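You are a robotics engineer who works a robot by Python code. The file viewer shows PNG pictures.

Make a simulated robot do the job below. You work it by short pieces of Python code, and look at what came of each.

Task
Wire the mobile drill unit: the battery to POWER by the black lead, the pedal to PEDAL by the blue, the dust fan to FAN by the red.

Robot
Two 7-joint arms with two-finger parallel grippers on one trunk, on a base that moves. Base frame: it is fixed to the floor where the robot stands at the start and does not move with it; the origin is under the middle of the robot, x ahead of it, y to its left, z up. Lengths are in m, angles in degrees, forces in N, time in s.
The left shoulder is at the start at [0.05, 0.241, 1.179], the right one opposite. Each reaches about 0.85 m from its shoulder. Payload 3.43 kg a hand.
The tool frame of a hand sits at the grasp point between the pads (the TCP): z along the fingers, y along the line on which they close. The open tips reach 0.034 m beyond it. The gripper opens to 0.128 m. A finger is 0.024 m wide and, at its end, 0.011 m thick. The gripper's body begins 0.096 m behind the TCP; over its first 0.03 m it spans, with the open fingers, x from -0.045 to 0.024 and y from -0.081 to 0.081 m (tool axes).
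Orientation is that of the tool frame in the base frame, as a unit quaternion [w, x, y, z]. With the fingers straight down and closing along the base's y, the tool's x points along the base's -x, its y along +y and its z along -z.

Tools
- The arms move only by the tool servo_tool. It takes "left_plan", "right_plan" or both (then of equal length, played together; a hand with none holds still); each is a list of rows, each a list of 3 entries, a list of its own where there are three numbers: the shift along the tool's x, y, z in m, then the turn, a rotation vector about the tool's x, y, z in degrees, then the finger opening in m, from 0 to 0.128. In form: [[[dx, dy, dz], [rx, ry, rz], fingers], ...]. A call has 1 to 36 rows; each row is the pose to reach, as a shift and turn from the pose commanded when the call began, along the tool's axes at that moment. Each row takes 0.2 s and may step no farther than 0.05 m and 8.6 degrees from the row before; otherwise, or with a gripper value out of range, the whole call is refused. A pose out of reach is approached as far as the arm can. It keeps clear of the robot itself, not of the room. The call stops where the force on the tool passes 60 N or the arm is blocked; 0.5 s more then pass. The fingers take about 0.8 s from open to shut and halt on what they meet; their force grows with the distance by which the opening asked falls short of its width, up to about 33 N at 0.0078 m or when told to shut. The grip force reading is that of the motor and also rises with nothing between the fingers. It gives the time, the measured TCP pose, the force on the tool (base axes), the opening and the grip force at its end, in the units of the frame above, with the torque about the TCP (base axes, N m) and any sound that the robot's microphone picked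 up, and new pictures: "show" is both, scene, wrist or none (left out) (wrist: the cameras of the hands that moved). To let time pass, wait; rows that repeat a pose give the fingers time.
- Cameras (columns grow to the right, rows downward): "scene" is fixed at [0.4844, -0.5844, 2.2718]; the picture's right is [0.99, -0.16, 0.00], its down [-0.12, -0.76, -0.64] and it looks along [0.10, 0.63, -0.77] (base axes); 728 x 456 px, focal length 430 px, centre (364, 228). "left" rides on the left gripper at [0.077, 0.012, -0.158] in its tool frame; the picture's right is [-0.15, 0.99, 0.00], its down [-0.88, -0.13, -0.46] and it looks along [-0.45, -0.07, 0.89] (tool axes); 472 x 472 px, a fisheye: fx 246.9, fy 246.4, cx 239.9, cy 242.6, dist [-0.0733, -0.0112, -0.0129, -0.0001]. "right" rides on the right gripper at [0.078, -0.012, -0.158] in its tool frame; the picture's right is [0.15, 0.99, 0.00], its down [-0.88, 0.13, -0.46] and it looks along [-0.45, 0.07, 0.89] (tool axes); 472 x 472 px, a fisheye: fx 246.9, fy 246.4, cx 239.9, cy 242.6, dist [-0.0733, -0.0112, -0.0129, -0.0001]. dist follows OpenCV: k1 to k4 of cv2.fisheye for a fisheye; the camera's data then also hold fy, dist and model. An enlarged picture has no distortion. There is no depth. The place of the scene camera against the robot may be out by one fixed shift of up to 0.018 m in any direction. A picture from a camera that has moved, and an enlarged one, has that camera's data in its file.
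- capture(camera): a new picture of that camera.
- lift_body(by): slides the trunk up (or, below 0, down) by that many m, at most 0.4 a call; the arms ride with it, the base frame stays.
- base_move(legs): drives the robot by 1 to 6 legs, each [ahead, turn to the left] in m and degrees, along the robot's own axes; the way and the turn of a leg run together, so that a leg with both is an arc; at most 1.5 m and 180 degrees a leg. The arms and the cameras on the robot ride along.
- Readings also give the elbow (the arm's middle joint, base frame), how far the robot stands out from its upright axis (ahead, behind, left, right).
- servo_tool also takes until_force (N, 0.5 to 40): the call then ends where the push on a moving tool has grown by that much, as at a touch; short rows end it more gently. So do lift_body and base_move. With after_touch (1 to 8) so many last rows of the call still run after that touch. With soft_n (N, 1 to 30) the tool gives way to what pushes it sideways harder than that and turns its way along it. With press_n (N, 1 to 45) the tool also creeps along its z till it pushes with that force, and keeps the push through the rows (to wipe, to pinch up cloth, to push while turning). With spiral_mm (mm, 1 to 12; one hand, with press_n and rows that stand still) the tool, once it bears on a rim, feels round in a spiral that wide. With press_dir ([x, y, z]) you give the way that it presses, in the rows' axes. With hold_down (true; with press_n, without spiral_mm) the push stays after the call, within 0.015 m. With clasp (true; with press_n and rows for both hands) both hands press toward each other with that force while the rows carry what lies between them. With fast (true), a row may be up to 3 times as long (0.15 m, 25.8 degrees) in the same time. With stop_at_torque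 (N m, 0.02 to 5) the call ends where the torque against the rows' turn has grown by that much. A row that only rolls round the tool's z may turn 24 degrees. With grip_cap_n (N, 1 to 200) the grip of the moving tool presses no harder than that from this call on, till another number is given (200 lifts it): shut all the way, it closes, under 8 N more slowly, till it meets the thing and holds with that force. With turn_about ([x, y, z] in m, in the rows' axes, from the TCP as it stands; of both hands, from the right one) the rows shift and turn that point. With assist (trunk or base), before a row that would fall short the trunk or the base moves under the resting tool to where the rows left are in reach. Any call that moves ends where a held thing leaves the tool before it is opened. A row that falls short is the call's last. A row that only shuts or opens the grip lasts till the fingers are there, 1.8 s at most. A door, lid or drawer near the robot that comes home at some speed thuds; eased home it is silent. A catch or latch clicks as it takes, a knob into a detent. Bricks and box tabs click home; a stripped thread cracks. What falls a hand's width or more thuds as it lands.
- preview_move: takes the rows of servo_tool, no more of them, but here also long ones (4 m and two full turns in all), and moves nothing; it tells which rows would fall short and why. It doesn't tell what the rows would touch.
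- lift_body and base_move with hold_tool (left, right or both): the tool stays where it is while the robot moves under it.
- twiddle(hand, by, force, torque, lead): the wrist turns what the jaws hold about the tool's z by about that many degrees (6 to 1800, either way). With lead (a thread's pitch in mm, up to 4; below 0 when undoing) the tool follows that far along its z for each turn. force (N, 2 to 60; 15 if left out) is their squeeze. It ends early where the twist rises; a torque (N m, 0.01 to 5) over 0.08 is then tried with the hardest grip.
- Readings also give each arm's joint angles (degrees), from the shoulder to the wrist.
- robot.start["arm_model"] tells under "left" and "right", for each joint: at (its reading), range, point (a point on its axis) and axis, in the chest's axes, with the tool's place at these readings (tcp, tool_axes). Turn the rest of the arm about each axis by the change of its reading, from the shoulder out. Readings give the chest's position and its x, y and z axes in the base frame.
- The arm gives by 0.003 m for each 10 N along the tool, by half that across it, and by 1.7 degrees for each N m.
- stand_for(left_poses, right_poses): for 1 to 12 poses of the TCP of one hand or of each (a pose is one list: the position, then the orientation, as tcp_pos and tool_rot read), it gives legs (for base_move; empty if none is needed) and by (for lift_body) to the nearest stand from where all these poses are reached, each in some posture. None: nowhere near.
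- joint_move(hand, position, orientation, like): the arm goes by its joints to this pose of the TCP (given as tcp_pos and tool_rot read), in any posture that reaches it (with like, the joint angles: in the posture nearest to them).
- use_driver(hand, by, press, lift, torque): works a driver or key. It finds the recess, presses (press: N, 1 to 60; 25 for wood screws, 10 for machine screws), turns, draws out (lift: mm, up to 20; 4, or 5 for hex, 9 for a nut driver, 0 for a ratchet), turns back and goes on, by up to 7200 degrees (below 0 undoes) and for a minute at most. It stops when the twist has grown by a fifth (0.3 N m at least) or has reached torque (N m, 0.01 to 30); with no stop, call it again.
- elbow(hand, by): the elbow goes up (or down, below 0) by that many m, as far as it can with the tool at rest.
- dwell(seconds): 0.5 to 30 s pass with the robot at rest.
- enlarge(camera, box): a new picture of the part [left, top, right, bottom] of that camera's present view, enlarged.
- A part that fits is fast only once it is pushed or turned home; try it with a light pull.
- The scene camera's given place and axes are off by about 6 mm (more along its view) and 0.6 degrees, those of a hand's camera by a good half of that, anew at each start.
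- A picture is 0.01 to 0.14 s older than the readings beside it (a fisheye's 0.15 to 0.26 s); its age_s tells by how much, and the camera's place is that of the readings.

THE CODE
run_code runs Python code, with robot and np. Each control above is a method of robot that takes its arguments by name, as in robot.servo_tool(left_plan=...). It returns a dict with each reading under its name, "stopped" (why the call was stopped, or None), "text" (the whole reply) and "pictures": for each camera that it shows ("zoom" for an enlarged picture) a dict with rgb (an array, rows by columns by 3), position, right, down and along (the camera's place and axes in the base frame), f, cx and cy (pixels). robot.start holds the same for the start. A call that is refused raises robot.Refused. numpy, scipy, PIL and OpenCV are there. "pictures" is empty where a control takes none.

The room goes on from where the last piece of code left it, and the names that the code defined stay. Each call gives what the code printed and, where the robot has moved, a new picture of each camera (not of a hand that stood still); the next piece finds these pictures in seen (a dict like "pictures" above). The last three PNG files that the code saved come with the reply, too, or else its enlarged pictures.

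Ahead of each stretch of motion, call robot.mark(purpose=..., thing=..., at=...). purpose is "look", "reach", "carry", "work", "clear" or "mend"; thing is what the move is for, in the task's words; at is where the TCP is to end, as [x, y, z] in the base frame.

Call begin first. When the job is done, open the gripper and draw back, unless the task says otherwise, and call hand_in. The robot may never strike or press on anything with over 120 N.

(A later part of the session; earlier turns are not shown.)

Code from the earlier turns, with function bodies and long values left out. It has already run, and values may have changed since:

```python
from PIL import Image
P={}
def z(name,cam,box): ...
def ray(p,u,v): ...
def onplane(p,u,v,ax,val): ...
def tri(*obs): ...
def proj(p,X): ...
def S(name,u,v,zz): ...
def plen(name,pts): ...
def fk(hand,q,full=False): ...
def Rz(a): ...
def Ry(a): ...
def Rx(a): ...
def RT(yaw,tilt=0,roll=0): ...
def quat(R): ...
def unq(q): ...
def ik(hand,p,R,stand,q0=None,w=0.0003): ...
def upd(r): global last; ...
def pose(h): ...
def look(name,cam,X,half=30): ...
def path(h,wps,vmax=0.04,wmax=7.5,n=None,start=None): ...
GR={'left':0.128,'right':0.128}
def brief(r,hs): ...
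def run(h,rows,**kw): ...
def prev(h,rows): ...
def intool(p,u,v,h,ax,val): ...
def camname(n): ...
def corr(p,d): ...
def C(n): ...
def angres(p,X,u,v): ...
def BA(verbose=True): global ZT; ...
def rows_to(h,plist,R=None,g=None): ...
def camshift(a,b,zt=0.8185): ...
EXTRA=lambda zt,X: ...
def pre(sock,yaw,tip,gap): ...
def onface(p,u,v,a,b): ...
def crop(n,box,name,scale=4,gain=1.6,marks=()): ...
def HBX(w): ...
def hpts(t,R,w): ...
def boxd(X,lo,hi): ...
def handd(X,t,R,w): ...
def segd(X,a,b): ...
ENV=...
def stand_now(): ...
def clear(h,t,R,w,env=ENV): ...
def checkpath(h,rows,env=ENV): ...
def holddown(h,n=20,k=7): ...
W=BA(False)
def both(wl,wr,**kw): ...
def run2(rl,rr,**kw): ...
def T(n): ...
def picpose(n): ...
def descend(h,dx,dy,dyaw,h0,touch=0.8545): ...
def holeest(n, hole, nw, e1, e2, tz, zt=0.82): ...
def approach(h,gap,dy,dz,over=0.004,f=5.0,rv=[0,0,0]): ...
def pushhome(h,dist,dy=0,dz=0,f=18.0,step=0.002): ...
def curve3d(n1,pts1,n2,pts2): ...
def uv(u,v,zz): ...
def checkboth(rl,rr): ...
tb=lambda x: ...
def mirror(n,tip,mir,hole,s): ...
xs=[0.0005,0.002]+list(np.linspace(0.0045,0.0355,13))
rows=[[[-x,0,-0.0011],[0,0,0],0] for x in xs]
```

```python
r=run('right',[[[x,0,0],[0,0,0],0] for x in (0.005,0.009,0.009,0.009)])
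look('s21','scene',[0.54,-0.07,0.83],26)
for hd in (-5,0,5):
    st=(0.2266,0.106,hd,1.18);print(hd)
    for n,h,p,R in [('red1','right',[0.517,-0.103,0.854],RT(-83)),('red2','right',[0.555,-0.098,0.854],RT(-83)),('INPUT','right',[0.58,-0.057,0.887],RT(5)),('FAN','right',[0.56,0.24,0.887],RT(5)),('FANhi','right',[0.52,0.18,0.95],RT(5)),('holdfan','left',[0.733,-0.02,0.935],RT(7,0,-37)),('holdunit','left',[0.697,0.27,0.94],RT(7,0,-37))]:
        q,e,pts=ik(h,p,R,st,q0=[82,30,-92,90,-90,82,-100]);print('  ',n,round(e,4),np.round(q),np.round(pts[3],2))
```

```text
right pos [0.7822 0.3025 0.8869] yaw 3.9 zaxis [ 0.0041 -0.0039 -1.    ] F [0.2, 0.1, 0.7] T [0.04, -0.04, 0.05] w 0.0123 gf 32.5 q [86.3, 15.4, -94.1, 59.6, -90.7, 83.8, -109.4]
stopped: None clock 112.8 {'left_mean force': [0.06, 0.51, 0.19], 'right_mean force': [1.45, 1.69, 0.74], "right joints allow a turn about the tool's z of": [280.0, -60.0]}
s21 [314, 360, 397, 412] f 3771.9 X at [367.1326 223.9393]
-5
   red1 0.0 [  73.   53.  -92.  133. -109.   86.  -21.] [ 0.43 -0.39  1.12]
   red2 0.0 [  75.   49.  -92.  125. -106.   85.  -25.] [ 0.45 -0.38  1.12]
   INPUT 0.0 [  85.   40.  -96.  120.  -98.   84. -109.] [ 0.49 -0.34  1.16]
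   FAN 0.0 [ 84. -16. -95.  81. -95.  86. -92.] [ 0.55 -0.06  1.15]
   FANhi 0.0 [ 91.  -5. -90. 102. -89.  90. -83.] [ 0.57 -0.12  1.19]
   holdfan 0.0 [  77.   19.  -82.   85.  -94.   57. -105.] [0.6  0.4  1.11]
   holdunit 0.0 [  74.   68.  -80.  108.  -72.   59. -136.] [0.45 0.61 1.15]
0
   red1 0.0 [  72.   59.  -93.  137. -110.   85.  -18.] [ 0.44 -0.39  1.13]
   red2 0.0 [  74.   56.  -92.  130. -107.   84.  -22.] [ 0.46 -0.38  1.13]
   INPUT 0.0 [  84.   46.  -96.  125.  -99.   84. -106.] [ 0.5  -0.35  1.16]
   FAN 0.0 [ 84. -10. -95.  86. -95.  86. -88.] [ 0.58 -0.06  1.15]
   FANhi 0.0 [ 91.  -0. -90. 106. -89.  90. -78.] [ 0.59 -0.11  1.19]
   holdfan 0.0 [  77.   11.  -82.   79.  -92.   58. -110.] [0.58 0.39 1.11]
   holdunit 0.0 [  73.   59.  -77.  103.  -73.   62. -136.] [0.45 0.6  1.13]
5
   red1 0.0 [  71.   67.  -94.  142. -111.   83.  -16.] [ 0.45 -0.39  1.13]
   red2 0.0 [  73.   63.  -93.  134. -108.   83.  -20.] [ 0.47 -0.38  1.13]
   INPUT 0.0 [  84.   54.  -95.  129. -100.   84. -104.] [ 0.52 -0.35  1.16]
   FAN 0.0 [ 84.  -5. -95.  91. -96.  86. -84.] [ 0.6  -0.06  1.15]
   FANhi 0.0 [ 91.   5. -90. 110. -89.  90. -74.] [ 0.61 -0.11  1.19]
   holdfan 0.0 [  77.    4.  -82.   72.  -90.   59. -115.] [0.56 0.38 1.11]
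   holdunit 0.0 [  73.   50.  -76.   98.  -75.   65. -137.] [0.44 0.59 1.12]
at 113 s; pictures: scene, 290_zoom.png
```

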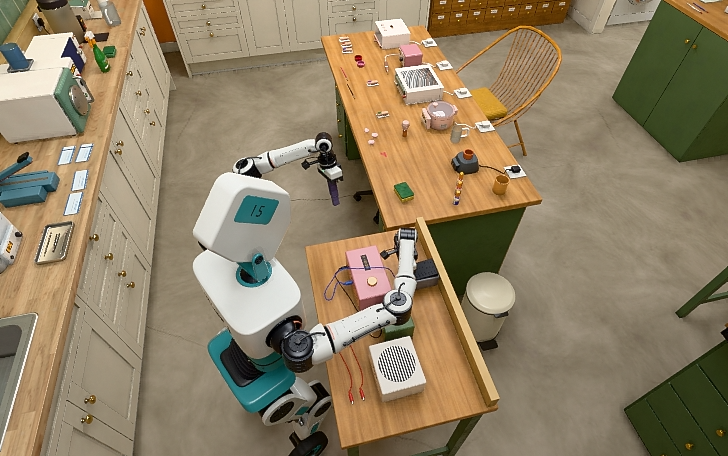

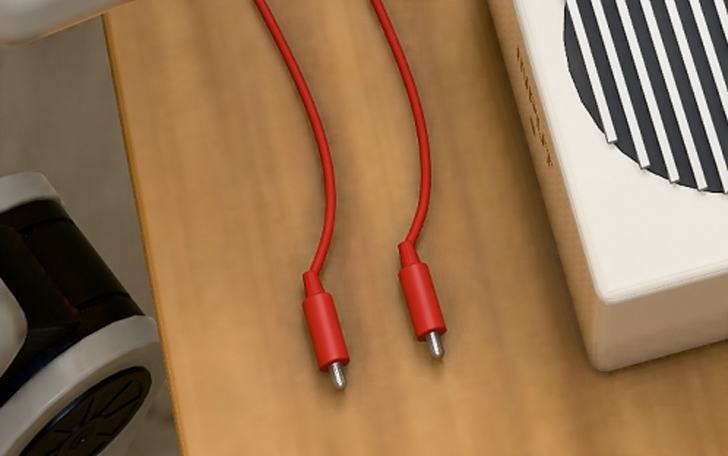

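```python
s=C('s21')
RED={}
for n,tp,bk in [('r1',(341,389),(310,272)),('r2',(438,358),(406,243))]:
    a=onplane(s,*tp,2,0.826);b=onplane(s,*bk,2,0.825);RED[n]=(a,b,np.degrees(np.arctan2(*(a-b)[1::-1])));print(n,RED[n],np.linalg.norm(a-b))
tR,RR=pose('right');GR['right']=0.026
rows=[[[0,0,0],[0,0,0],0.026]]+path('right',[(tR+[-0.005,0,0.05],RT(2),0.026),([0.735,0.265,1.0],RT(-10),0.026),([0.665,0.17,1.02],RT(-30),0.026)])
checkpath('right',rows);prev('right',rows)
robot.mark(purpose='clear',thing='blue plug in the pedal',at=[0.665,0.17,1.02])
r=run('right',rows)
robot.mark(purpose='reach',thing='red lead, first plug',at=[0.555,-0.098,0.854])
r=upd(robot.base_move(legs=[[0,-33]]));brief(r,['left','right']);print(r['robot x, y, heading'])
```

```text
r1 (array([ 0.5203, -0.1277,  0.826 ]), array([ 0.5151, -0.0825,  0.825 ]), np.float64(-83.48101907004317)) 0.04550804960521081
r2 (array([ 0.558 , -0.1226,  0.826 ]), array([ 0.5531, -0.0777,  0.825 ]), np.float64(-83.73728990526871)) 0.04513046455506006
{'hand': (0.243, 3), 'fore': (0.322, 4), 'unit': (0.032, 3), 'knob': (0.049, 5), 'pedal': (0.0, 0), 'fan': (0.127, 9), 'handle': (0.051, 7)}
10 rows; every row is in reach
right pos [0.666  0.1704 1.0171] yaw -29.9 zaxis [ 0.001   0.0039 -1.    ] F [0.3, 0.3, 0.4] T [0.0, -0.03, 0.01] w 0.0263 gf 0.1 q [100.4, 42.8, -88.0, 110.9, -79.7, 95.5, -51.3]
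stopped: None clock 115.7 {"right joints allow a turn about the tool's z of": [240.0, -120.0]}
left pos [0.7697 0.3356 1.0616] yaw -10.9 zaxis [-0.0535 -0.248  -0.9673] F [-0.5, 0.8, 0.2] T [0.02, -0.01, 0.01] w 0.0 gf 25.9 q [96.6, 43.4, -79.4, 73.4, -75.6, 100.2, -154.8]
right pos [ 0.6311 -0.0753  1.0171] yaw -62.4 zaxis [-0.0007  0.0027 -1.    ] F [0.7, 0.3, 0.6] T [-0.01, 0.01, 0.0] w 0.0263 gf 0.0 q [100.3, 42.8, -88.0, 110.9, -79.6, 95.5, -51.3]
stopped: None clock 117.9 {}
[0.2254, 0.1069, -2.4]
at 118 s; pictures: scene, right, left
```

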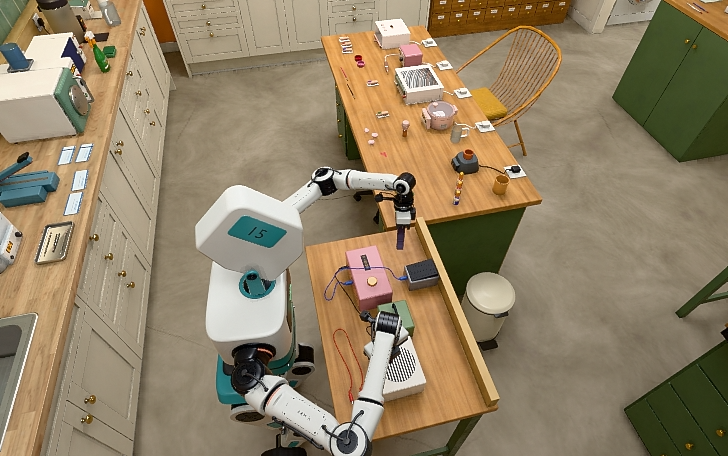

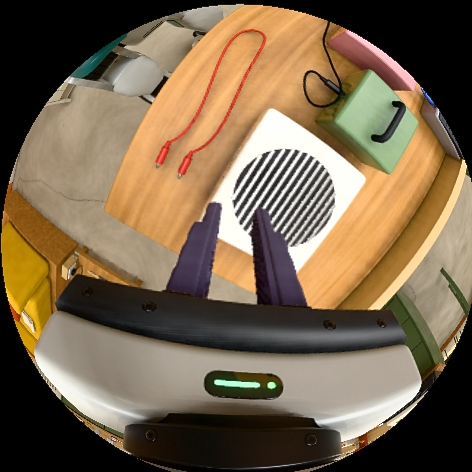

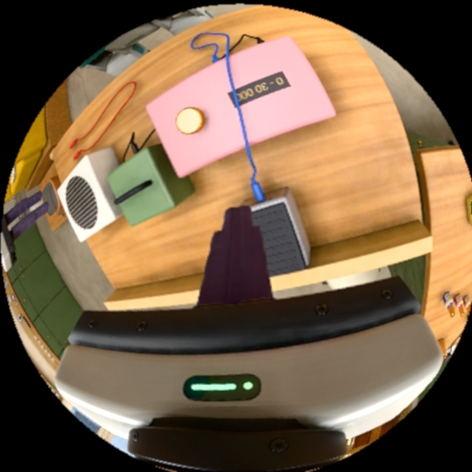

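```python
ENV['handle']=([0.712,0.075,0.8],[0.735,0.175,0.935]);ENV['pedal']=([0.80,0.265,0.8],[0.92,0.35,0.9]);ENV['unit']=([0.578,0.207,0.8],[0.722,0.445,0.912]);ENV['knob']=([0.636,0.25,0.8],[0.676,0.292,0.93])
a,b,yr=RED['r2'];g=a-Rz(yr)[:,0]*0.0243;g[2]=0.893
RhF=RT(6,0,-33);thF=np.array([0.735,-0.042,0.922])-0.034*RhF[:,2]
wl=[([0.755,0.15,1.04],RT(-2,0,-25),0),([0.737,0.0,0.985],RhF,0),(thF,RhF,0)]
wr=[([0.568,-0.096,0.965],RT(-79),0.026),(g,RT(yr),0.026)]
rl,rr=both(wl,wr)
checkpath('left',rl);m=checkboth(rl,rr);tx=robot.preview_move(left_plan=rl,right_plan=rr)['text'];print(len(rr),tx)
X=hpts(np.array([0.60,-0.056,0.887]),RT(5),0.011);print('final clearance',handd(X,thF-[0,0,0.012],RhF,0))
assert m>0.02 and 'every row' in tx
r=run2(rl,rr)
look('r37','right',[0.555,-0.10,0.826],45);look('l19','left',[0.72,-0.045,0.905],70)
```

```text
{'hand': (0.031, 12), 'fore': (0.123, 10), 'unit': (0.104, 4), 'knob': (0.116, 3), 'pedal': (0.124, 3), 'fan': (0.01, 12), 'handle': (0.053, 7)}
hand-hand 0.05 12
13 every row is in reach
final clearance 0.031609366347653815
left pos [ 0.7317 -0.0239  0.9496] yaw 6.0 zaxis [ 0.0552 -0.5426 -0.8382] F [-0.5, -0.2, 0.3] T [0.01, -0.02, 0.03] w 0.0 gf 26.0 q [81.6, 11.6, -83.7, 78.5, -89.3, 61.0, -107.7]
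right pos [ 0.5545 -0.0975  0.8917] yaw -83.8 zaxis [ 0.0015 -0.0013 -1.    ] F [-0.1, -0.1, 0.0] T [-0.02, -0.02, 0.0] w 0.0263 gf 0.2 q [86.6, 52.8, -97.1, 129.4, -97.9, 83.9, -21.6]
stopped: None clock 120.9 {"left joints allow a turn about the tool's z of": [60.0, -280.0], "right joints allow a turn about the tool's z of": [190.0, -150.0]}
r37 [193, 165, 283, 255] f 1224.3 X at [239.1006 245.7833]
l19 [176, 130, 316, 270] f 728.2 X at [231.0392 256.7371]
at 121 s; pictures: scene, right, left, 299_zoom.png, 301_zoom.png
```

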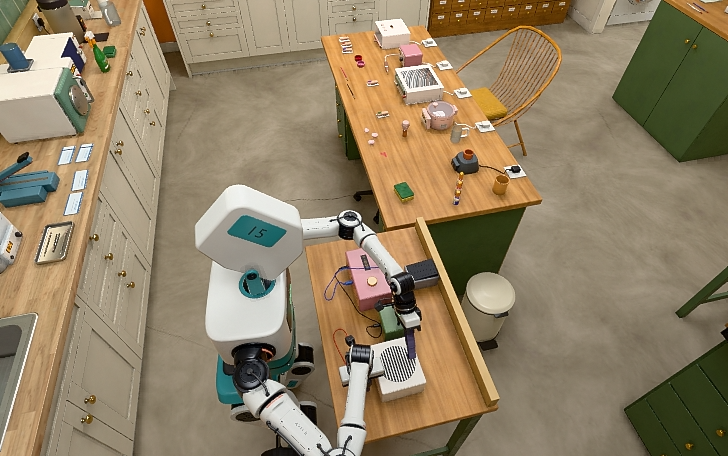

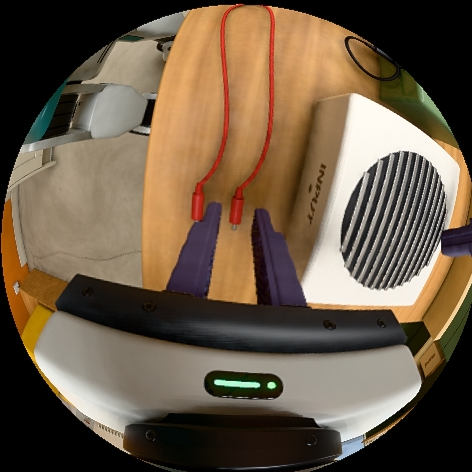

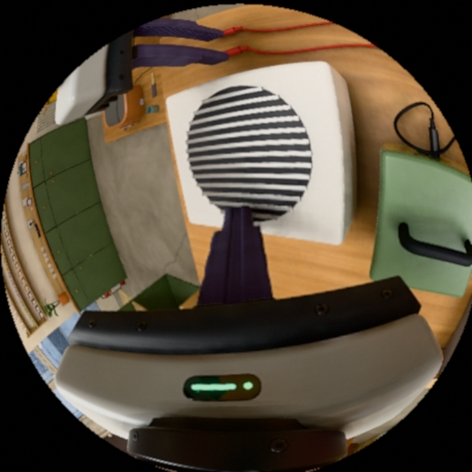

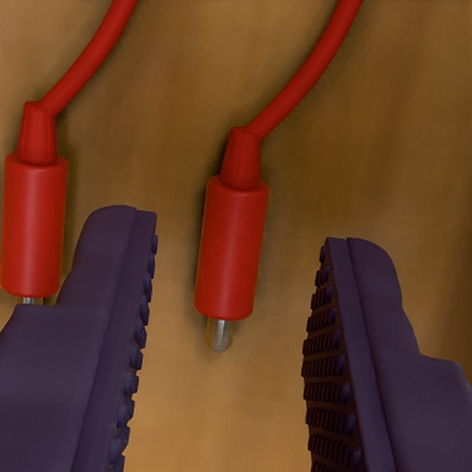

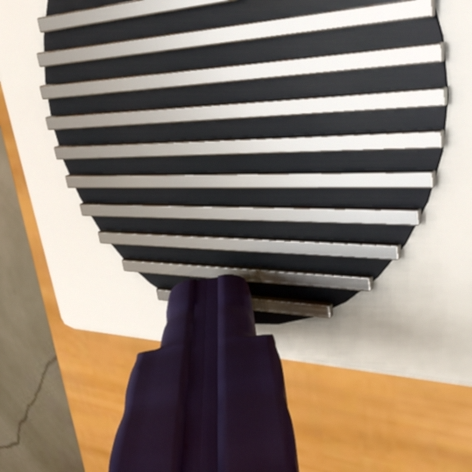

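```python
tz=(picpose('r37')[0][2]+pose('right')[0][2])/2;s_=tz-0.826
tp=onplane(T('r37'),219,352,2,s_);fr=onplane(T('r37'),222,321,2,s_-0.006);bk=onplane(T('r37'),246,130,2,s_-0.002);print(tz,tp,fr,bk)
dyaw=-np.degrees(np.arctan2(bk[1]-tp[1],bk[0]-tp[0]));print('yaw off',dyaw)
dx=fr[0]+0.0150;dy=(tp[1]+bk[1])/2-0.0006;d=tz-0.8545;g=0.024
r=run('right',[[[dx*0.7,dy*0.7,(d-0.005)*0.3],[0,0,0],g],[[dx,dy,(d-0.005)*0.75],[0,0,0],g],[[dx,dy,d-0.005],[0,0,0],g]])
r=run('right',[[[0,0,zz],[0,0,0],g] for zz in np.arange(0.0012,0.011,0.0012)],until_force=2.0)
look('r38','right',[0.555,-0.10,0.826],32);print(picpose('r38')[0])
```

```text
0.8917668457375001 [-0.0248  0.0013  0.0658] [-0.0155  0.0007  0.0598] [0.0204 0.0001 0.0638]
yaw off 1.5409247316720223
right pos [ 0.5549 -0.0987  0.8601] yaw -83.7 zaxis [-0.0013 -0.0015 -1.    ] F [0.3, 0.1, 0.5] T [0.01, 0.03, -0.02] w 0.0242 gf 0.1 q [84.0, 52.3, -101.0, 127.8, -102.7, 80.1, -21.7]
stopped: None clock 122.0 {"right joints allow a turn about the tool's z of": [190.0, -150.0]}
right pos [ 0.5548 -0.0992  0.8535] yaw -83.7 zaxis [-0.0013 -0.0015 -1.    ] F [-0.4, -0.1, 0.5] T [-0.01, -0.01, 0.0] w 0.0242 gf 0.0 q [83.2, 52.1, -101.3, 127.5, -103.6, 79.6, -21.7]
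stopped: stopped in row 8 (right hand): the force on the tool changed by as much as was asked; the commanded pose now lies on the row's line, as far along as the tool got clock 124.1 {"right joints allow a turn about the tool's z of": [200.0, -150.0], 'stopped in row 8 (right hand)': "the force on the tool changed by as much as was asked; the commanded pose now lies on the row's line, as far along as the tool got"}
r38 [208, 190, 272, 254] f 1760.8 X at [234.0515 243.5482]
[ 0.5557 -0.101   0.8548]
at 124 s; pictures: scene, right, 306_zoom.png
```

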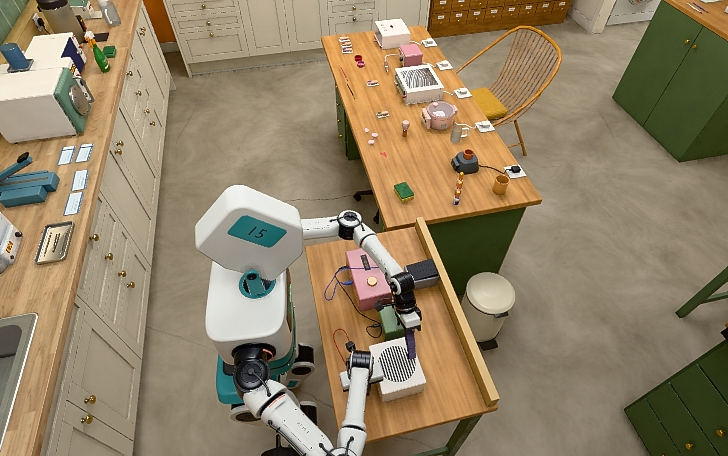

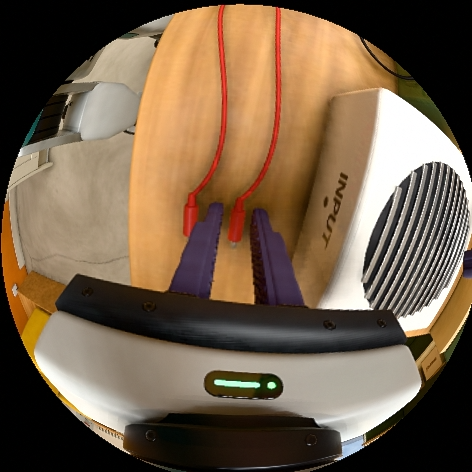

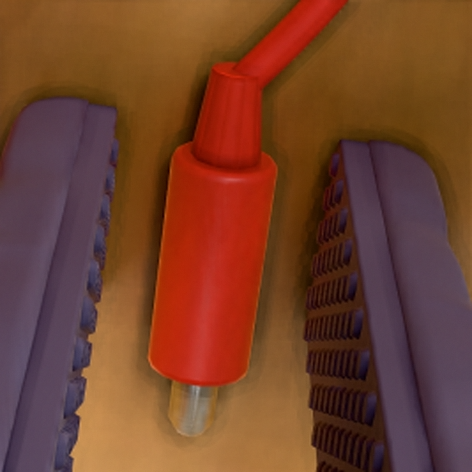

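```python
tp=onplane(T('r38'),189,436,2,0.028);fr=onplane(T('r38'),198,386,2,0.022);bk=onplane(T('r38'),236,69,2,0.026);print(tp,fr,bk)
r=run('right',[[[fr[0]+0.0150,(tp[1]+bk[1])/2-0.0006,-0.0003],[0,0,0],0.0]])
p=C('r38_f');A,B=onplane(p,332,98,2,0.823),onplane(p,297,265,2,0.823);print(A,B,np.degrees(np.arctan2(-(A-B)[0],(A-B)[1])),onface(p,325,202,A,B),W['INPUT'])
tgt=pre([0.610,-0.054,0.8595],5.2,[-0.024,0.0005,0.028],0.007);print(tgt)
tR,RR=pose('right')
rows=path('right',[(tR+[0.0,0.002,0.028],RT(-72),0),([0.562,-0.075,0.897],RT(-28),0),([0.572,-0.060,0.89],RT(1),0),(tgt,RT(5.2),0)],wmax=8)
checkpath('right',rows);prev('right',rows)
robot.mark(purpose='carry',thing='red lead, first plug to the fan INPUT',at=tgt.tolist())
r=run('right',rows)
robot.mark(purpose='work',thing='dust fan, hold it down',at=(thF-[0,0,0.012]).tolist())
r=holddown('left',24,9)
look('r39_wide','right',[0.61,-0.054,0.86],90);look('r39','right',[0.606,-0.054,0.86],24);print(picpose('r39'),pose('right')[0])
```

```text
[-0.0242  0.001   0.028 ] [-0.0143  0.0009  0.022 ] [ 0.0216 -0.0001  0.026 ]
right pos [ 0.5547 -0.0991  0.8536] yaw -83.7 zaxis [-0.0013 -0.0015 -1.    ] F [0.0, -0.2, 0.0] T [0.0, 0.01, 0.06] w 0.0105 gf 33.2 q [83.2, 52.1, -101.3, 127.5, -103.6, 79.6, -21.7]
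stopped: None clock 124.9 {"right joints allow a turn about the tool's z of": [200.0, -150.0]}
[0.6006 0.0225 0.823 ] [ 0.6202 -0.1286  0.823 ] 7.406929486313243 [ 0.6112 -0.0593  0.8473] [ 0.6082 -0.0531  0.8565]
[ 0.5792 -0.0573  0.8875]
{'hand': (0.036, 14), 'fore': (0.12, 14), 'unit': (0.207, 14), 'knob': (0.246, 14), 'pedal': (0.333, 14), 'fan': (0.008, 14), 'handle': (0.138, 14)}
15 rows; every row is in reach
right pos [ 0.5793 -0.0574  0.8903] yaw 5.2 zaxis [-0.002  -0.0001 -1.    ] F [0.0, -0.3, 0.8] T [0.04, -0.01, -0.01] w 0.0105 gf 33.5 q [89.1, 43.0, -99.4, 122.3, -95.8, 81.9, -107.7]
stopped: None clock 128.2 {"right joints allow a turn about the tool's z of": [280.0, -60.0]}
left pos [ 0.7321 -0.0227  0.9393] yaw 5.9 zaxis [ 0.0611 -0.5576 -0.8278] F [-3.6, 5.3, 24.2] T [-0.07, 0.1, -0.01] w 0.0 gf 25.6 q [80.2, 12.1, -83.9, 78.5, -89.9, 59.4, -108.6]
stopped: None clock 130.2 {'left_mean force': [-1.72, 3.59, 15.02], 'left_still pressing with': 24, 'right_mean force': [0.0, 0.11, -0.37], "left joints allow a turn about the tool's z of": [60.0, -280.0]}
r39_wide [147, 166, 327, 346] f 560.9 X at [237.2309 226.1922]
r39 [214, 228, 262, 276] f 1760.8 X at [234.5065 233.7314]
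(array([ 0.5792, -0.0581,  0.8897]), array([[-0.9961, -0.0875,  0.0012],
       [-0.0875,  0.9961, -0.0028],
       [-0.001 , -0.0029, -1.    ]])) [ 0.5772 -0.0574  0.8883]
at 130 s; pictures: scene, right, left, 313_zoom.png, 315_zoom.png
```

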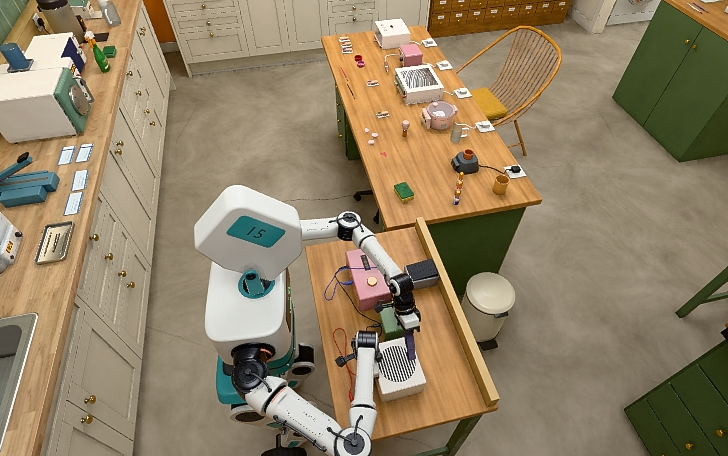

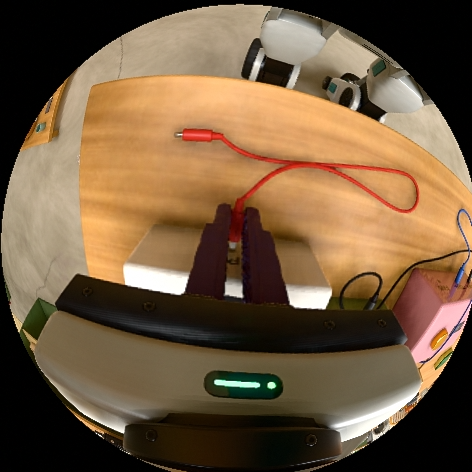

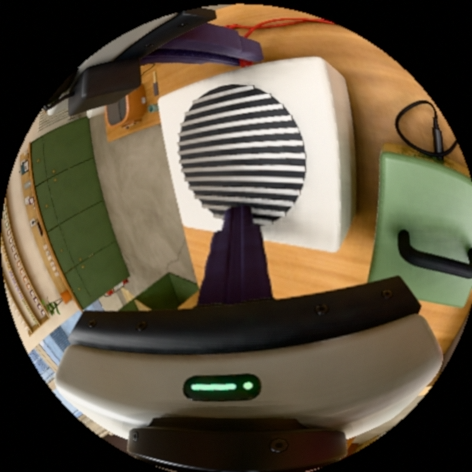

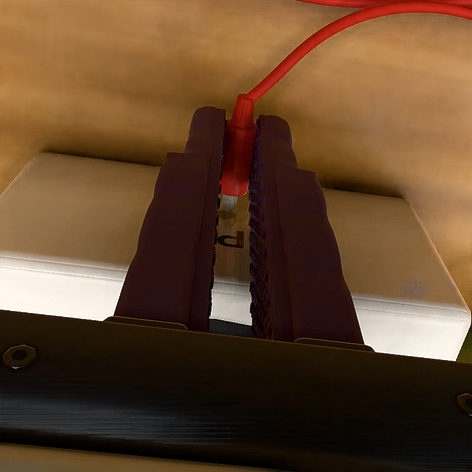

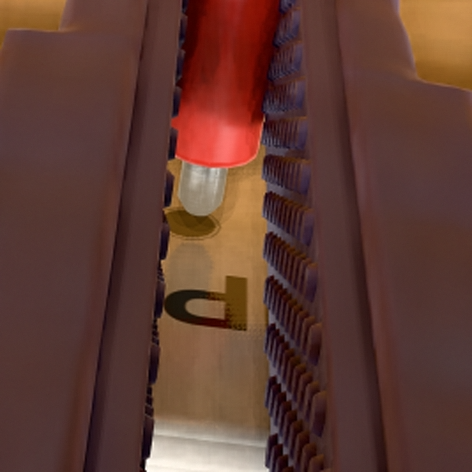

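```python
crop('r39',(130,150,290,310),'b.png',scale=6,gain=1.0)
g_=P['r39']['rgb'].astype(float);col=g_[215:300,183:203].mean(1);print(np.round((col[:,2]/col[:,0])[::3],2))
print(holeest('r39',(190,222),'r39_wide',(42,152),(402,197),0.8895))
print('tip',onplane(T('r39'),200,215,2,0.028))
```

```text
[0.37 0.06 0.05 0.06 0.08 0.09 0.11 0.24 0.31 0.45 0.47 0.51 0.5  0.51
 0.51 0.52 0.53 0.54 0.54 0.54 0.55 0.55 0.55 0.55 0.55 0.41 0.47 0.42
 0.55]
(array([-0.0292, -0.0001,  0.0349]), np.float64(0.3698588598930809), np.float64(0.8545638800990957))
tip [-0.0242  0.0006  0.028 ]
at 130 s; pictures: b.png
```

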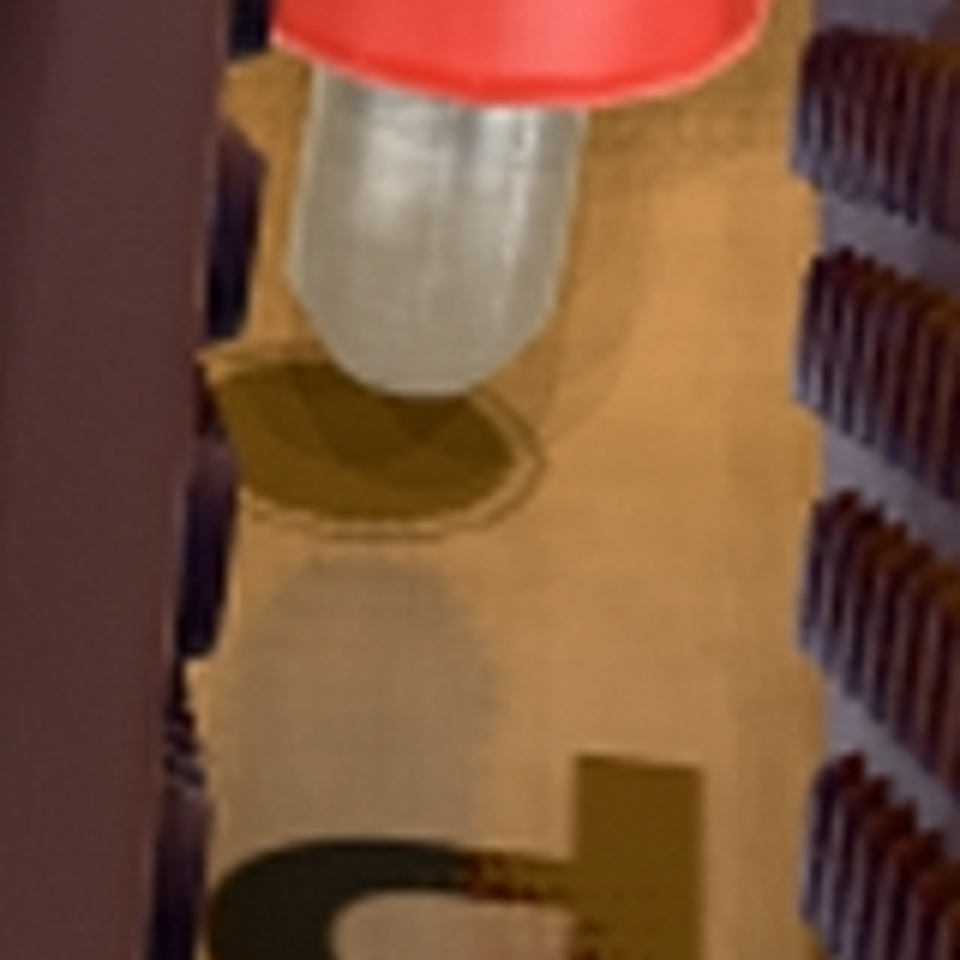

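```python
gap,dy,dz=mirror('r39',(200,216),(192,242.5),(189.5,223.5),0.028)
dzz=float(np.clip((dz-0.0014+0.0019)/2,0,0.003));print(dzz)
robot.mark(purpose='work',thing='red plug into the fan INPUT',at=[0.592,-0.056,0.888])
r=approach('right',gap,dy,dzz,over=0.004,f=5.0)
look('r40','right',[0.606,-0.054,0.86],22);crop('r40',(120,130,320,330),'b.png',scale=4,gain=1.1);print(picpose('r40')[0])
```

```text
tip [-0.0243  0.0006  0.028 ] mirror [-0.028   0.0001  0.028 ] gap 0.002267048985691824 hole [-0.0262 -0.0004  0.0292] dy -0.0010448205924444582 dz 0.0011963338265858735
0.0008481669132929367
right pos [ 0.5848 -0.057   0.8886] yaw 5.0 zaxis [-0.0079 -0.0024 -1.    ] F [-3.8, -2.2, 0.9] T [-0.07, 0.13, -0.01] w 0.0105 gf 33.0 q [89.0, 42.5, -99.4, 120.8, -95.5, 82.0, -108.5]
stopped: None clock 131.8 {'left_still pressing with': 24, "right joints allow a turn about the tool's z of": [280.0, -60.0]}
r40 [215, 227, 259, 271] f 1760.8 X at [239.1971 231.9244]
[ 0.5838 -0.0567  0.8875]
at 132 s; pictures: scene, right, b.png
```

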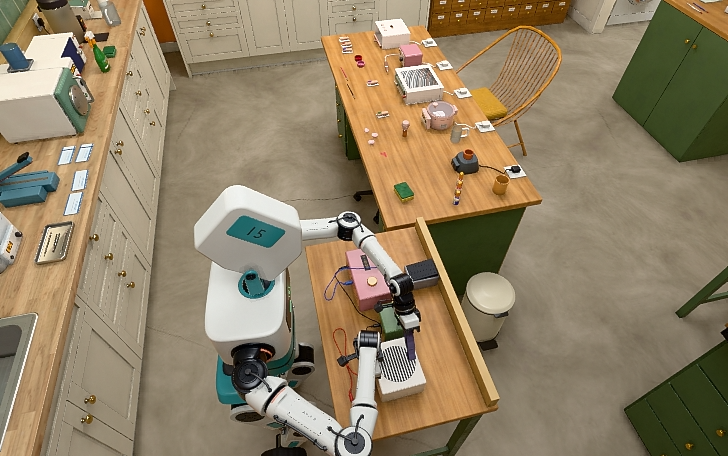

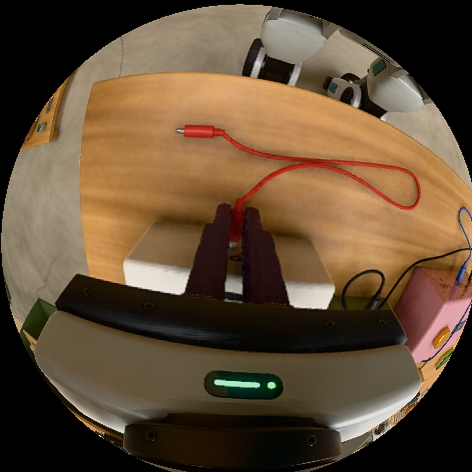

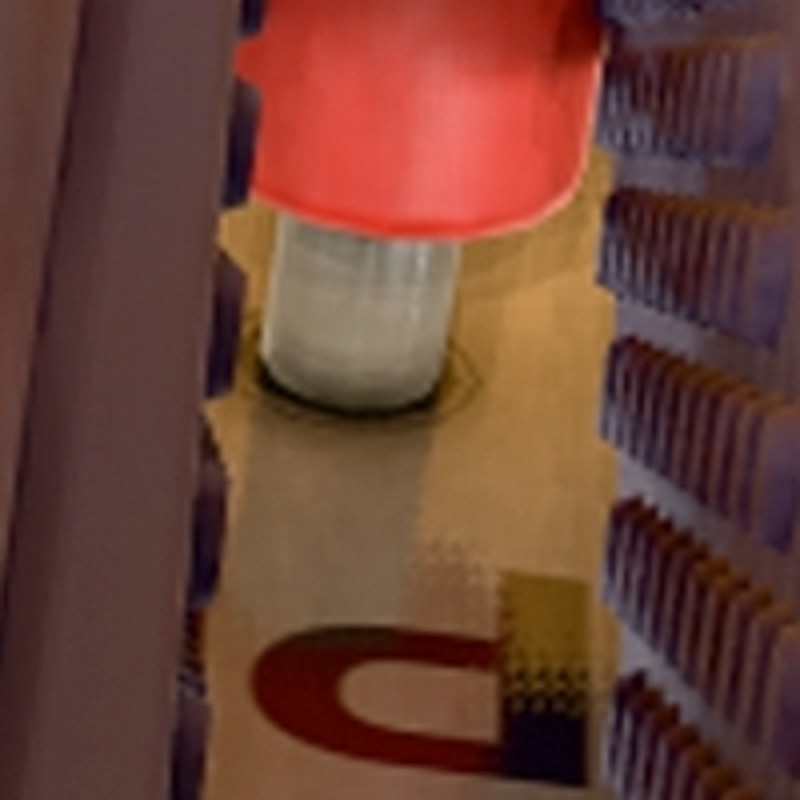

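```python
r=pushhome('right',0.0145,-0.0003,-0.0002,f=16)
look('r41','right',[0.606,-0.054,0.86],22);crop('r41',(120,150,340,370),'b.png',scale=4,gain=1.1);print(picpose('r41')[0],r['left_wrist_force'])
```

```text
right pos [ 0.5956 -0.0571  0.8882] yaw 5.3 zaxis [-0.0078 -0.0044 -1.    ] F [-10.6, -3.0, 1.1] T [-0.05, 0.19, -0.06] w 0.0105 gf 33.1 q [88.3, 41.5, -99.6, 118.1, -95.7, 81.5, -110.4]
stopped: None clock 133.9 {'left_still pressing with': 24, "right joints allow a turn about the tool's z of": [280.0, -60.0], 'heard': 'snap'}
r41 [219, 214, 263, 258] f 1760.8 X at [236.9132 233.8032]
[ 0.5961 -0.0571  0.8883] [1.3, 4.1, 24.2]
at 134 s; pictures: scene, right, left, b.png
```

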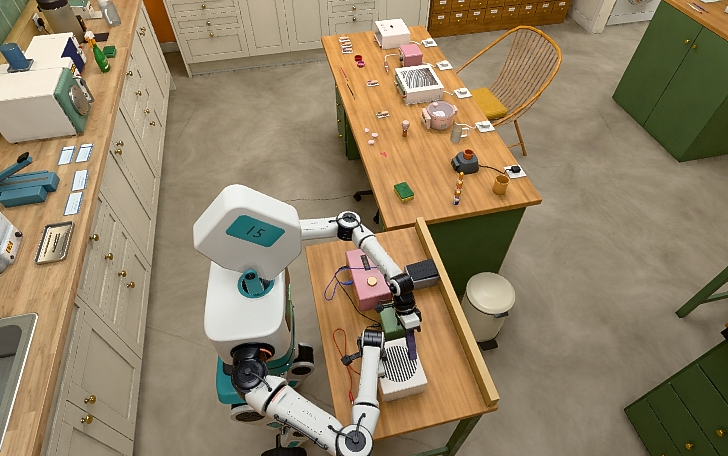

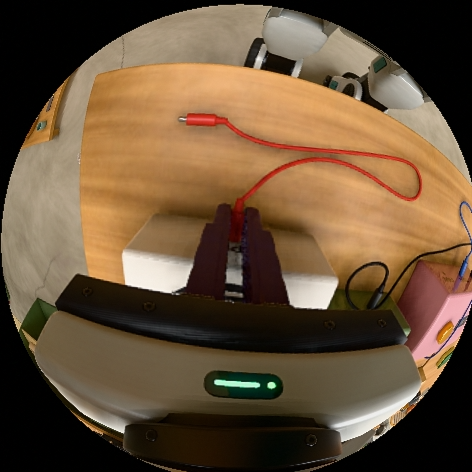

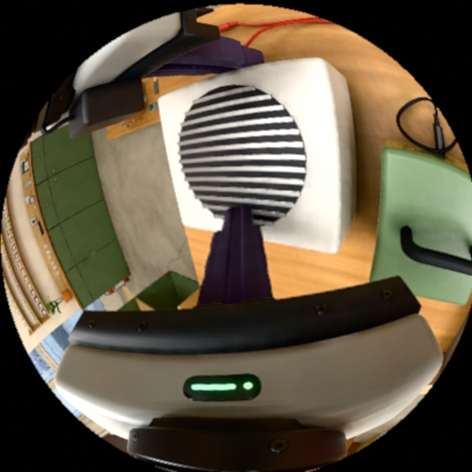

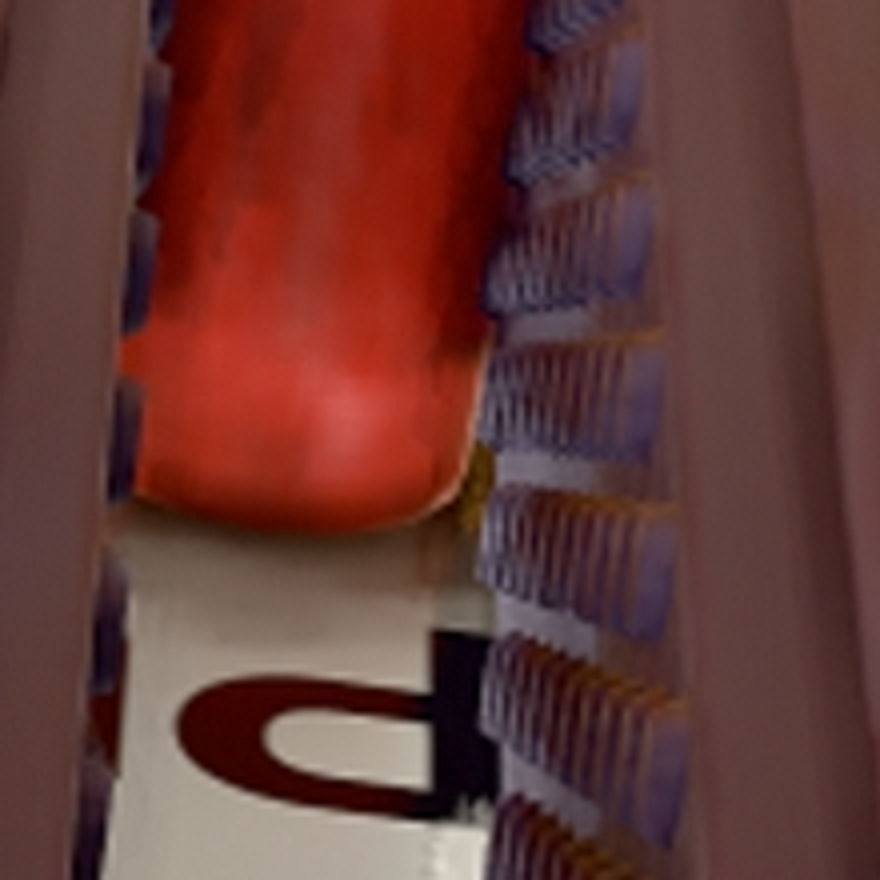

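```python
r=run('right',[[[x,0,0],[0,0,0],0] for x in (0.005,0.008,0.008,0.008)])
look('r42','right',[0.517,-0.103,0.826],40);look('s22','scene',[0.62,0.28,0.87],38)
```

```text
right pos [ 0.5951 -0.0571  0.8878] yaw 4.9 zaxis [ 0.0101 -0.0016 -0.9999] F [4.7, -1.4, -4.1] T [-0.05, -0.05, -0.07] w 0.0105 gf 33.4 q [88.2, 42.0, -99.7, 119.4, -97.2, 81.1, -109.2]
stopped: None clock 134.7 {'left_mean force': [1.96, 4.03, 25.18], 'left_still pressing with': 24, 'right_mean force': [4.4, -1.48, -3.61], "right joints allow a turn about the tool's z of": [280.0, -60.0]}
r42 [170, 81, 250, 161] f 929.5 X at [257.7181 276.4343]
s22 [302, 249, 424, 325] f 2566.7 X at [363.5805 230.1885]
at 135 s; pictures: scene, 327_zoom.png, 329_zoom.png
```

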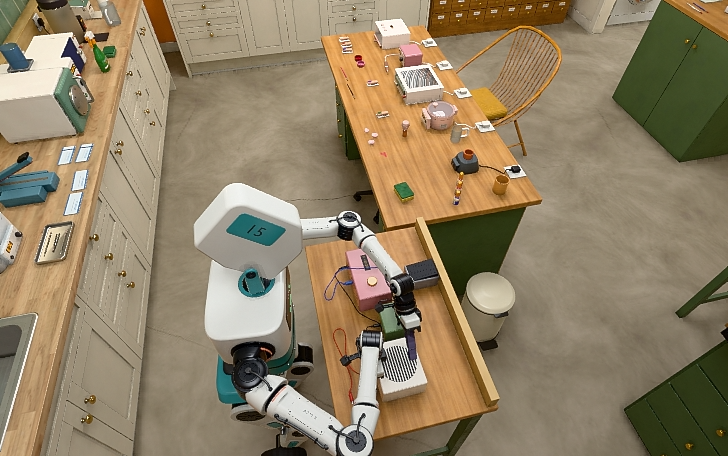

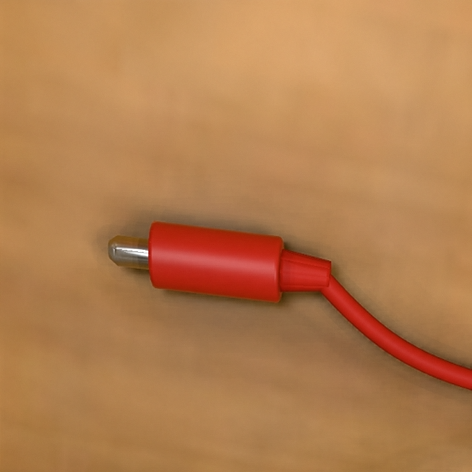

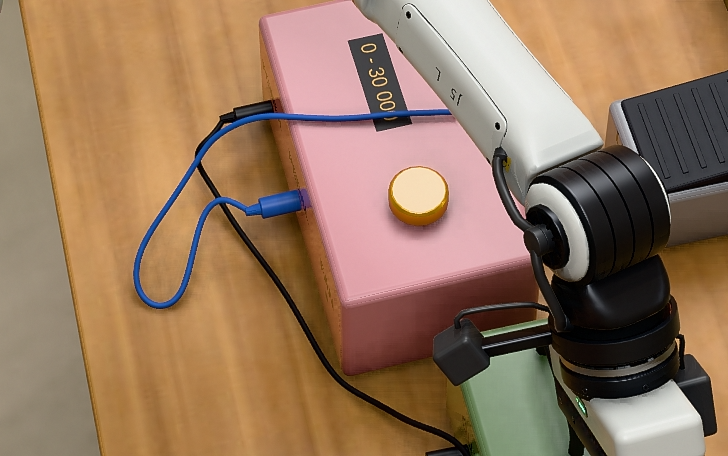

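```python
s=C('s22');uSW=onplane(s,342,308,2,0.908);uNW=onplane(s,260,17,2,0.908);kn=onplane(s,419,190,2,0.925)
yU=np.degrees(np.arctan2(-(uNW-uSW)[0],(uNW-uSW)[1]));print(uSW,uNW,yU,'knob',kn,onplane(s,449,188,2,0.925),'PEDAL plug front',onplane(s,301,200,2,0.86))
p=C('r42');a=onplane(p,109,250,2,0.826);b=onplane(p,331,274,2,0.825);yr=np.degrees(np.arctan2(*(a-b)[1::-1]));print(a,b,yr)
g=a-Rz(yr)[:,0]*0.0243;g[2]=0.893
tR,RR=pose('right');tL,RL=pose('left');GR['right']=0.025
RhU=RT(6,0,-33);thU3=np.array([0.702,0.252,0.926])-0.034*RhU[:,2];off=np.array([0.003,0.001,0.012])
wl=[(tL+off+[0.001,0.006,0.03],RhU,0),(np.array([0.725,0.11,1.01])+off,RhU,0),(thU3+off+[0.003,-0.012,0.028],RhU,0),(thU3+off,RhU,0)]
wr=[(tR+[-0.005,0,0.04],RT(3),0.025),([0.55,-0.083,0.932],RT(-42),0.025),(g,RT(yr),0.025)]
rl,rr=both(wl,wr)
rl=[[[0,0,0],[0,0,0],0.0]]+rl;rr=[[[0,0,0],[0,0,0],0.025]]+rr
checkpath('left',rl);m=checkboth(rl,rr);tx=robot.preview_move(left_plan=rl,right_plan=rr)['text'];print(len(rr),tx)
X=hpts(np.array([0.585,0.243,0.887]),RT(5),0.011);print('final clearance',handd(X,thU3-[0,0,0.012],RhU,0))
assert m>0.02 and 'every row' in tx
robot.mark(purpose='reach',thing='red lead, second plug',at=[float(g[0]),float(g[1]),0.854])
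r=run2(rl,rr)
look('r43','right',[0.517,-0.103,0.826],45);look('l20','left',[0.69,0.255,0.91],70)
```

```text
[0.5963 0.2063 0.908 ] [0.5777 0.4341 0.908 ] 4.68409903490078 knob [0.6557 0.2715 0.925 ] [0.6745 0.2698 0.925 ] PEDAL plug front [0.5867 0.318  0.86  ]
[ 0.5209 -0.1283  0.826 ] [ 0.5148 -0.0842  0.825 ] -82.11112853070253
{'hand': (0.032, 0), 'fore': (0.049, 3), 'unit': (0.019, 18), 'knob': (0.016, 18), 'pedal': (0.09, 18), 'fan': (0.0, 0), 'handle': (0.044, 0)}
hand-hand 0.03 2
19 every row is in reach
final clearance 0.03212239728169393
left pos [0.7014 0.272  0.9568] yaw 5.7 zaxis [ 0.0442 -0.5256 -0.8496] F [0.6, -1.0, 0.7] T [0.02, -0.01, 0.02] w 0.0 gf 25.4 q [73.1, 59.1, -75.1, 103.2, -76.9, 68.1, -132.7]
right pos [ 0.5145 -0.1057  0.893 ] yaw -81.6 zaxis [-0.0074  0.0037 -1.    ] F [1.0, 0.8, 0.5] T [0.02, 0.03, -0.05] w 0.0257 gf 0.1 q [83.4, 57.2, -98.8, 136.9, -102.5, 82.7, -19.9]
stopped: None clock 139.6 {"left joints allow a turn about the tool's z of": [40.0, -310.0], "right joints allow a turn about the tool's z of": [190.0, -150.0]}
r43 [198, 162, 288, 252] f 1218.6 X at [233.028  247.4533]
l20 [182, 132, 322, 272] f 728.9 X at [227.0508 257.9217]
at 140 s; pictures: scene, right, left, 334_zoom.png, 336_zoom.png
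```

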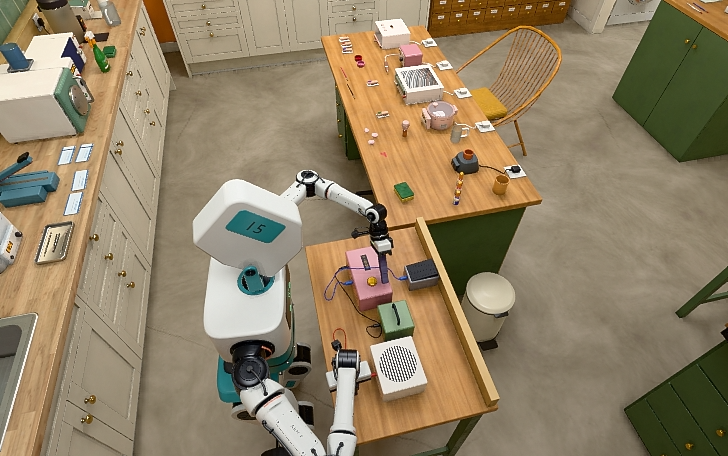

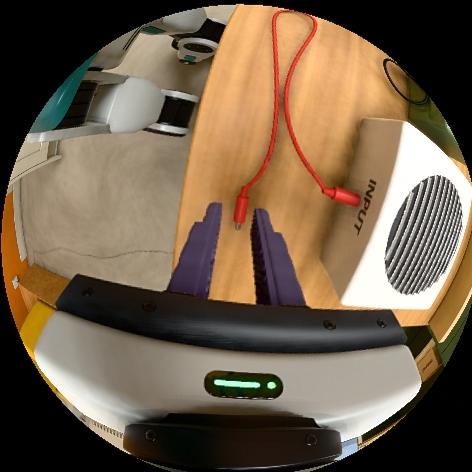

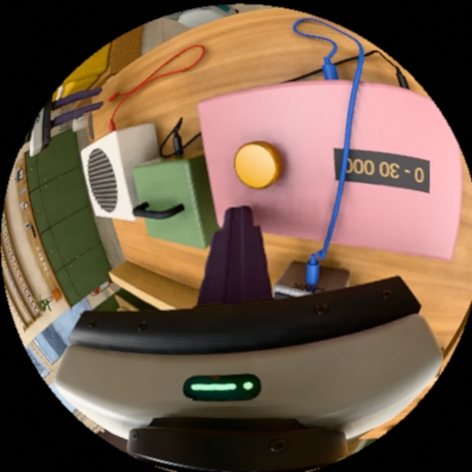

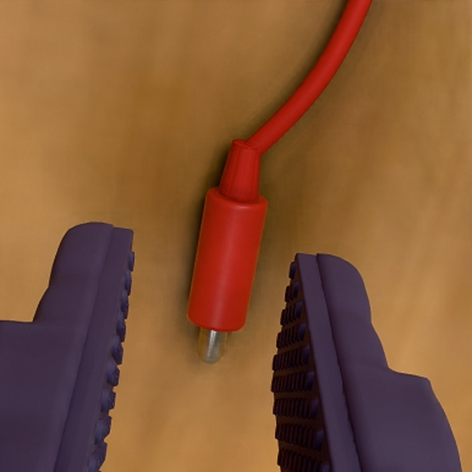

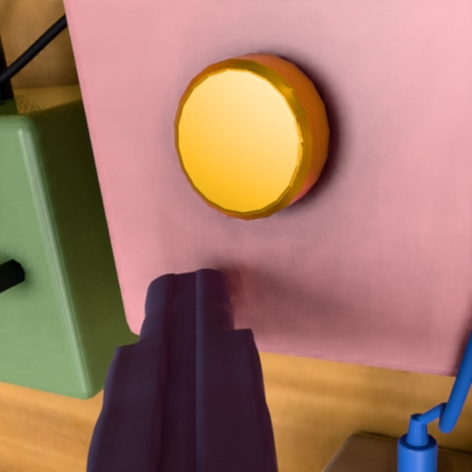

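```python
tz=(picpose('r43')[0][2]+pose('right')[0][2])/2;s_=tz-0.826
tp=onplane(T('r43'),210,363,2,s_);fr=onplane(T('r43'),214,331,2,s_-0.006);bk=onplane(T('r43'),244,143,2,s_-0.002);print(tz,tp,fr,bk)
up=(picpose('r43')[1].T@[0,0,-1.]+pose('right')[1].T@[0,0,-1.])/2;rv=np.degrees(np.cross([0,0,1.],up)).tolist();print(rv)
dx=fr[0]+0.0152;dy=(tp[1]+bk[1])/2-0.0006;d=tz-0.8545;g=0.024
r=run('right',[[[dx*0.7,dy*0.7,(d-0.005)*0.3],[v*0.5 for v in rv],g],[[dx,dy,(d-0.005)*0.75],rv,g],[[dx,dy,d-0.004],rv,g]])
r=run('right',[[[0,0,zz],[0,0,0],g] for zz in np.arange(0.0012,0.011,0.0012)],until_force=2.0)
look('r44','right',[0.517,-0.103,0.826],32);print(picpose('r44')[0])
```

```text
0.8934704183894999 [-0.024   0.0047  0.0675] [-0.0145  0.0042  0.0615] [0.0213 0.0045 0.0655]
[-0.3802061786614657, -0.31119959307087214, 0.0]
right pos [ 0.5166 -0.1027  0.858 ] yaw -81.6 zaxis [-0.0041 -0.0017 -1.    ] F [-0.5, -0.4, 0.6] T [-0.01, 0.05, -0.03] w 0.0245 gf 0.1 q [78.8, 55.3, -101.6, 134.2, -109.2, 79.9, -19.4]
stopped: None clock 140.9 {"right joints allow a turn about the tool's z of": [210.0, -160.0]}
right pos [ 0.5171 -0.1027  0.8531] yaw -81.6 zaxis [-0.0013 -0.0015 -1.    ] F [1.1, -0.4, 0.5] T [-0.01, 0.04, -0.03] w 0.0243 gf 0.0 q [78.2, 55.3, -101.8, 133.7, -109.8, 79.5, -19.7]
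stopped: stopped in row 6 (right hand): the force on the tool changed by as much as was asked; the commanded pose now lies on the row's line, as far along as the tool got clock 142.7 {"right joints allow a turn about the tool's z of": [200.0, -160.0], 'stopped in row 6 (right hand)': "the force on the tool changed by as much as was asked; the commanded pose now lies on the row's line, as far along as the tool got"}
r44 [207, 190, 271, 254] f 1760.8 X at [232.655  238.7724]
[ 0.5189 -0.1043  0.8548]
at 143 s; pictures: scene, right, 341_zoom.png
```

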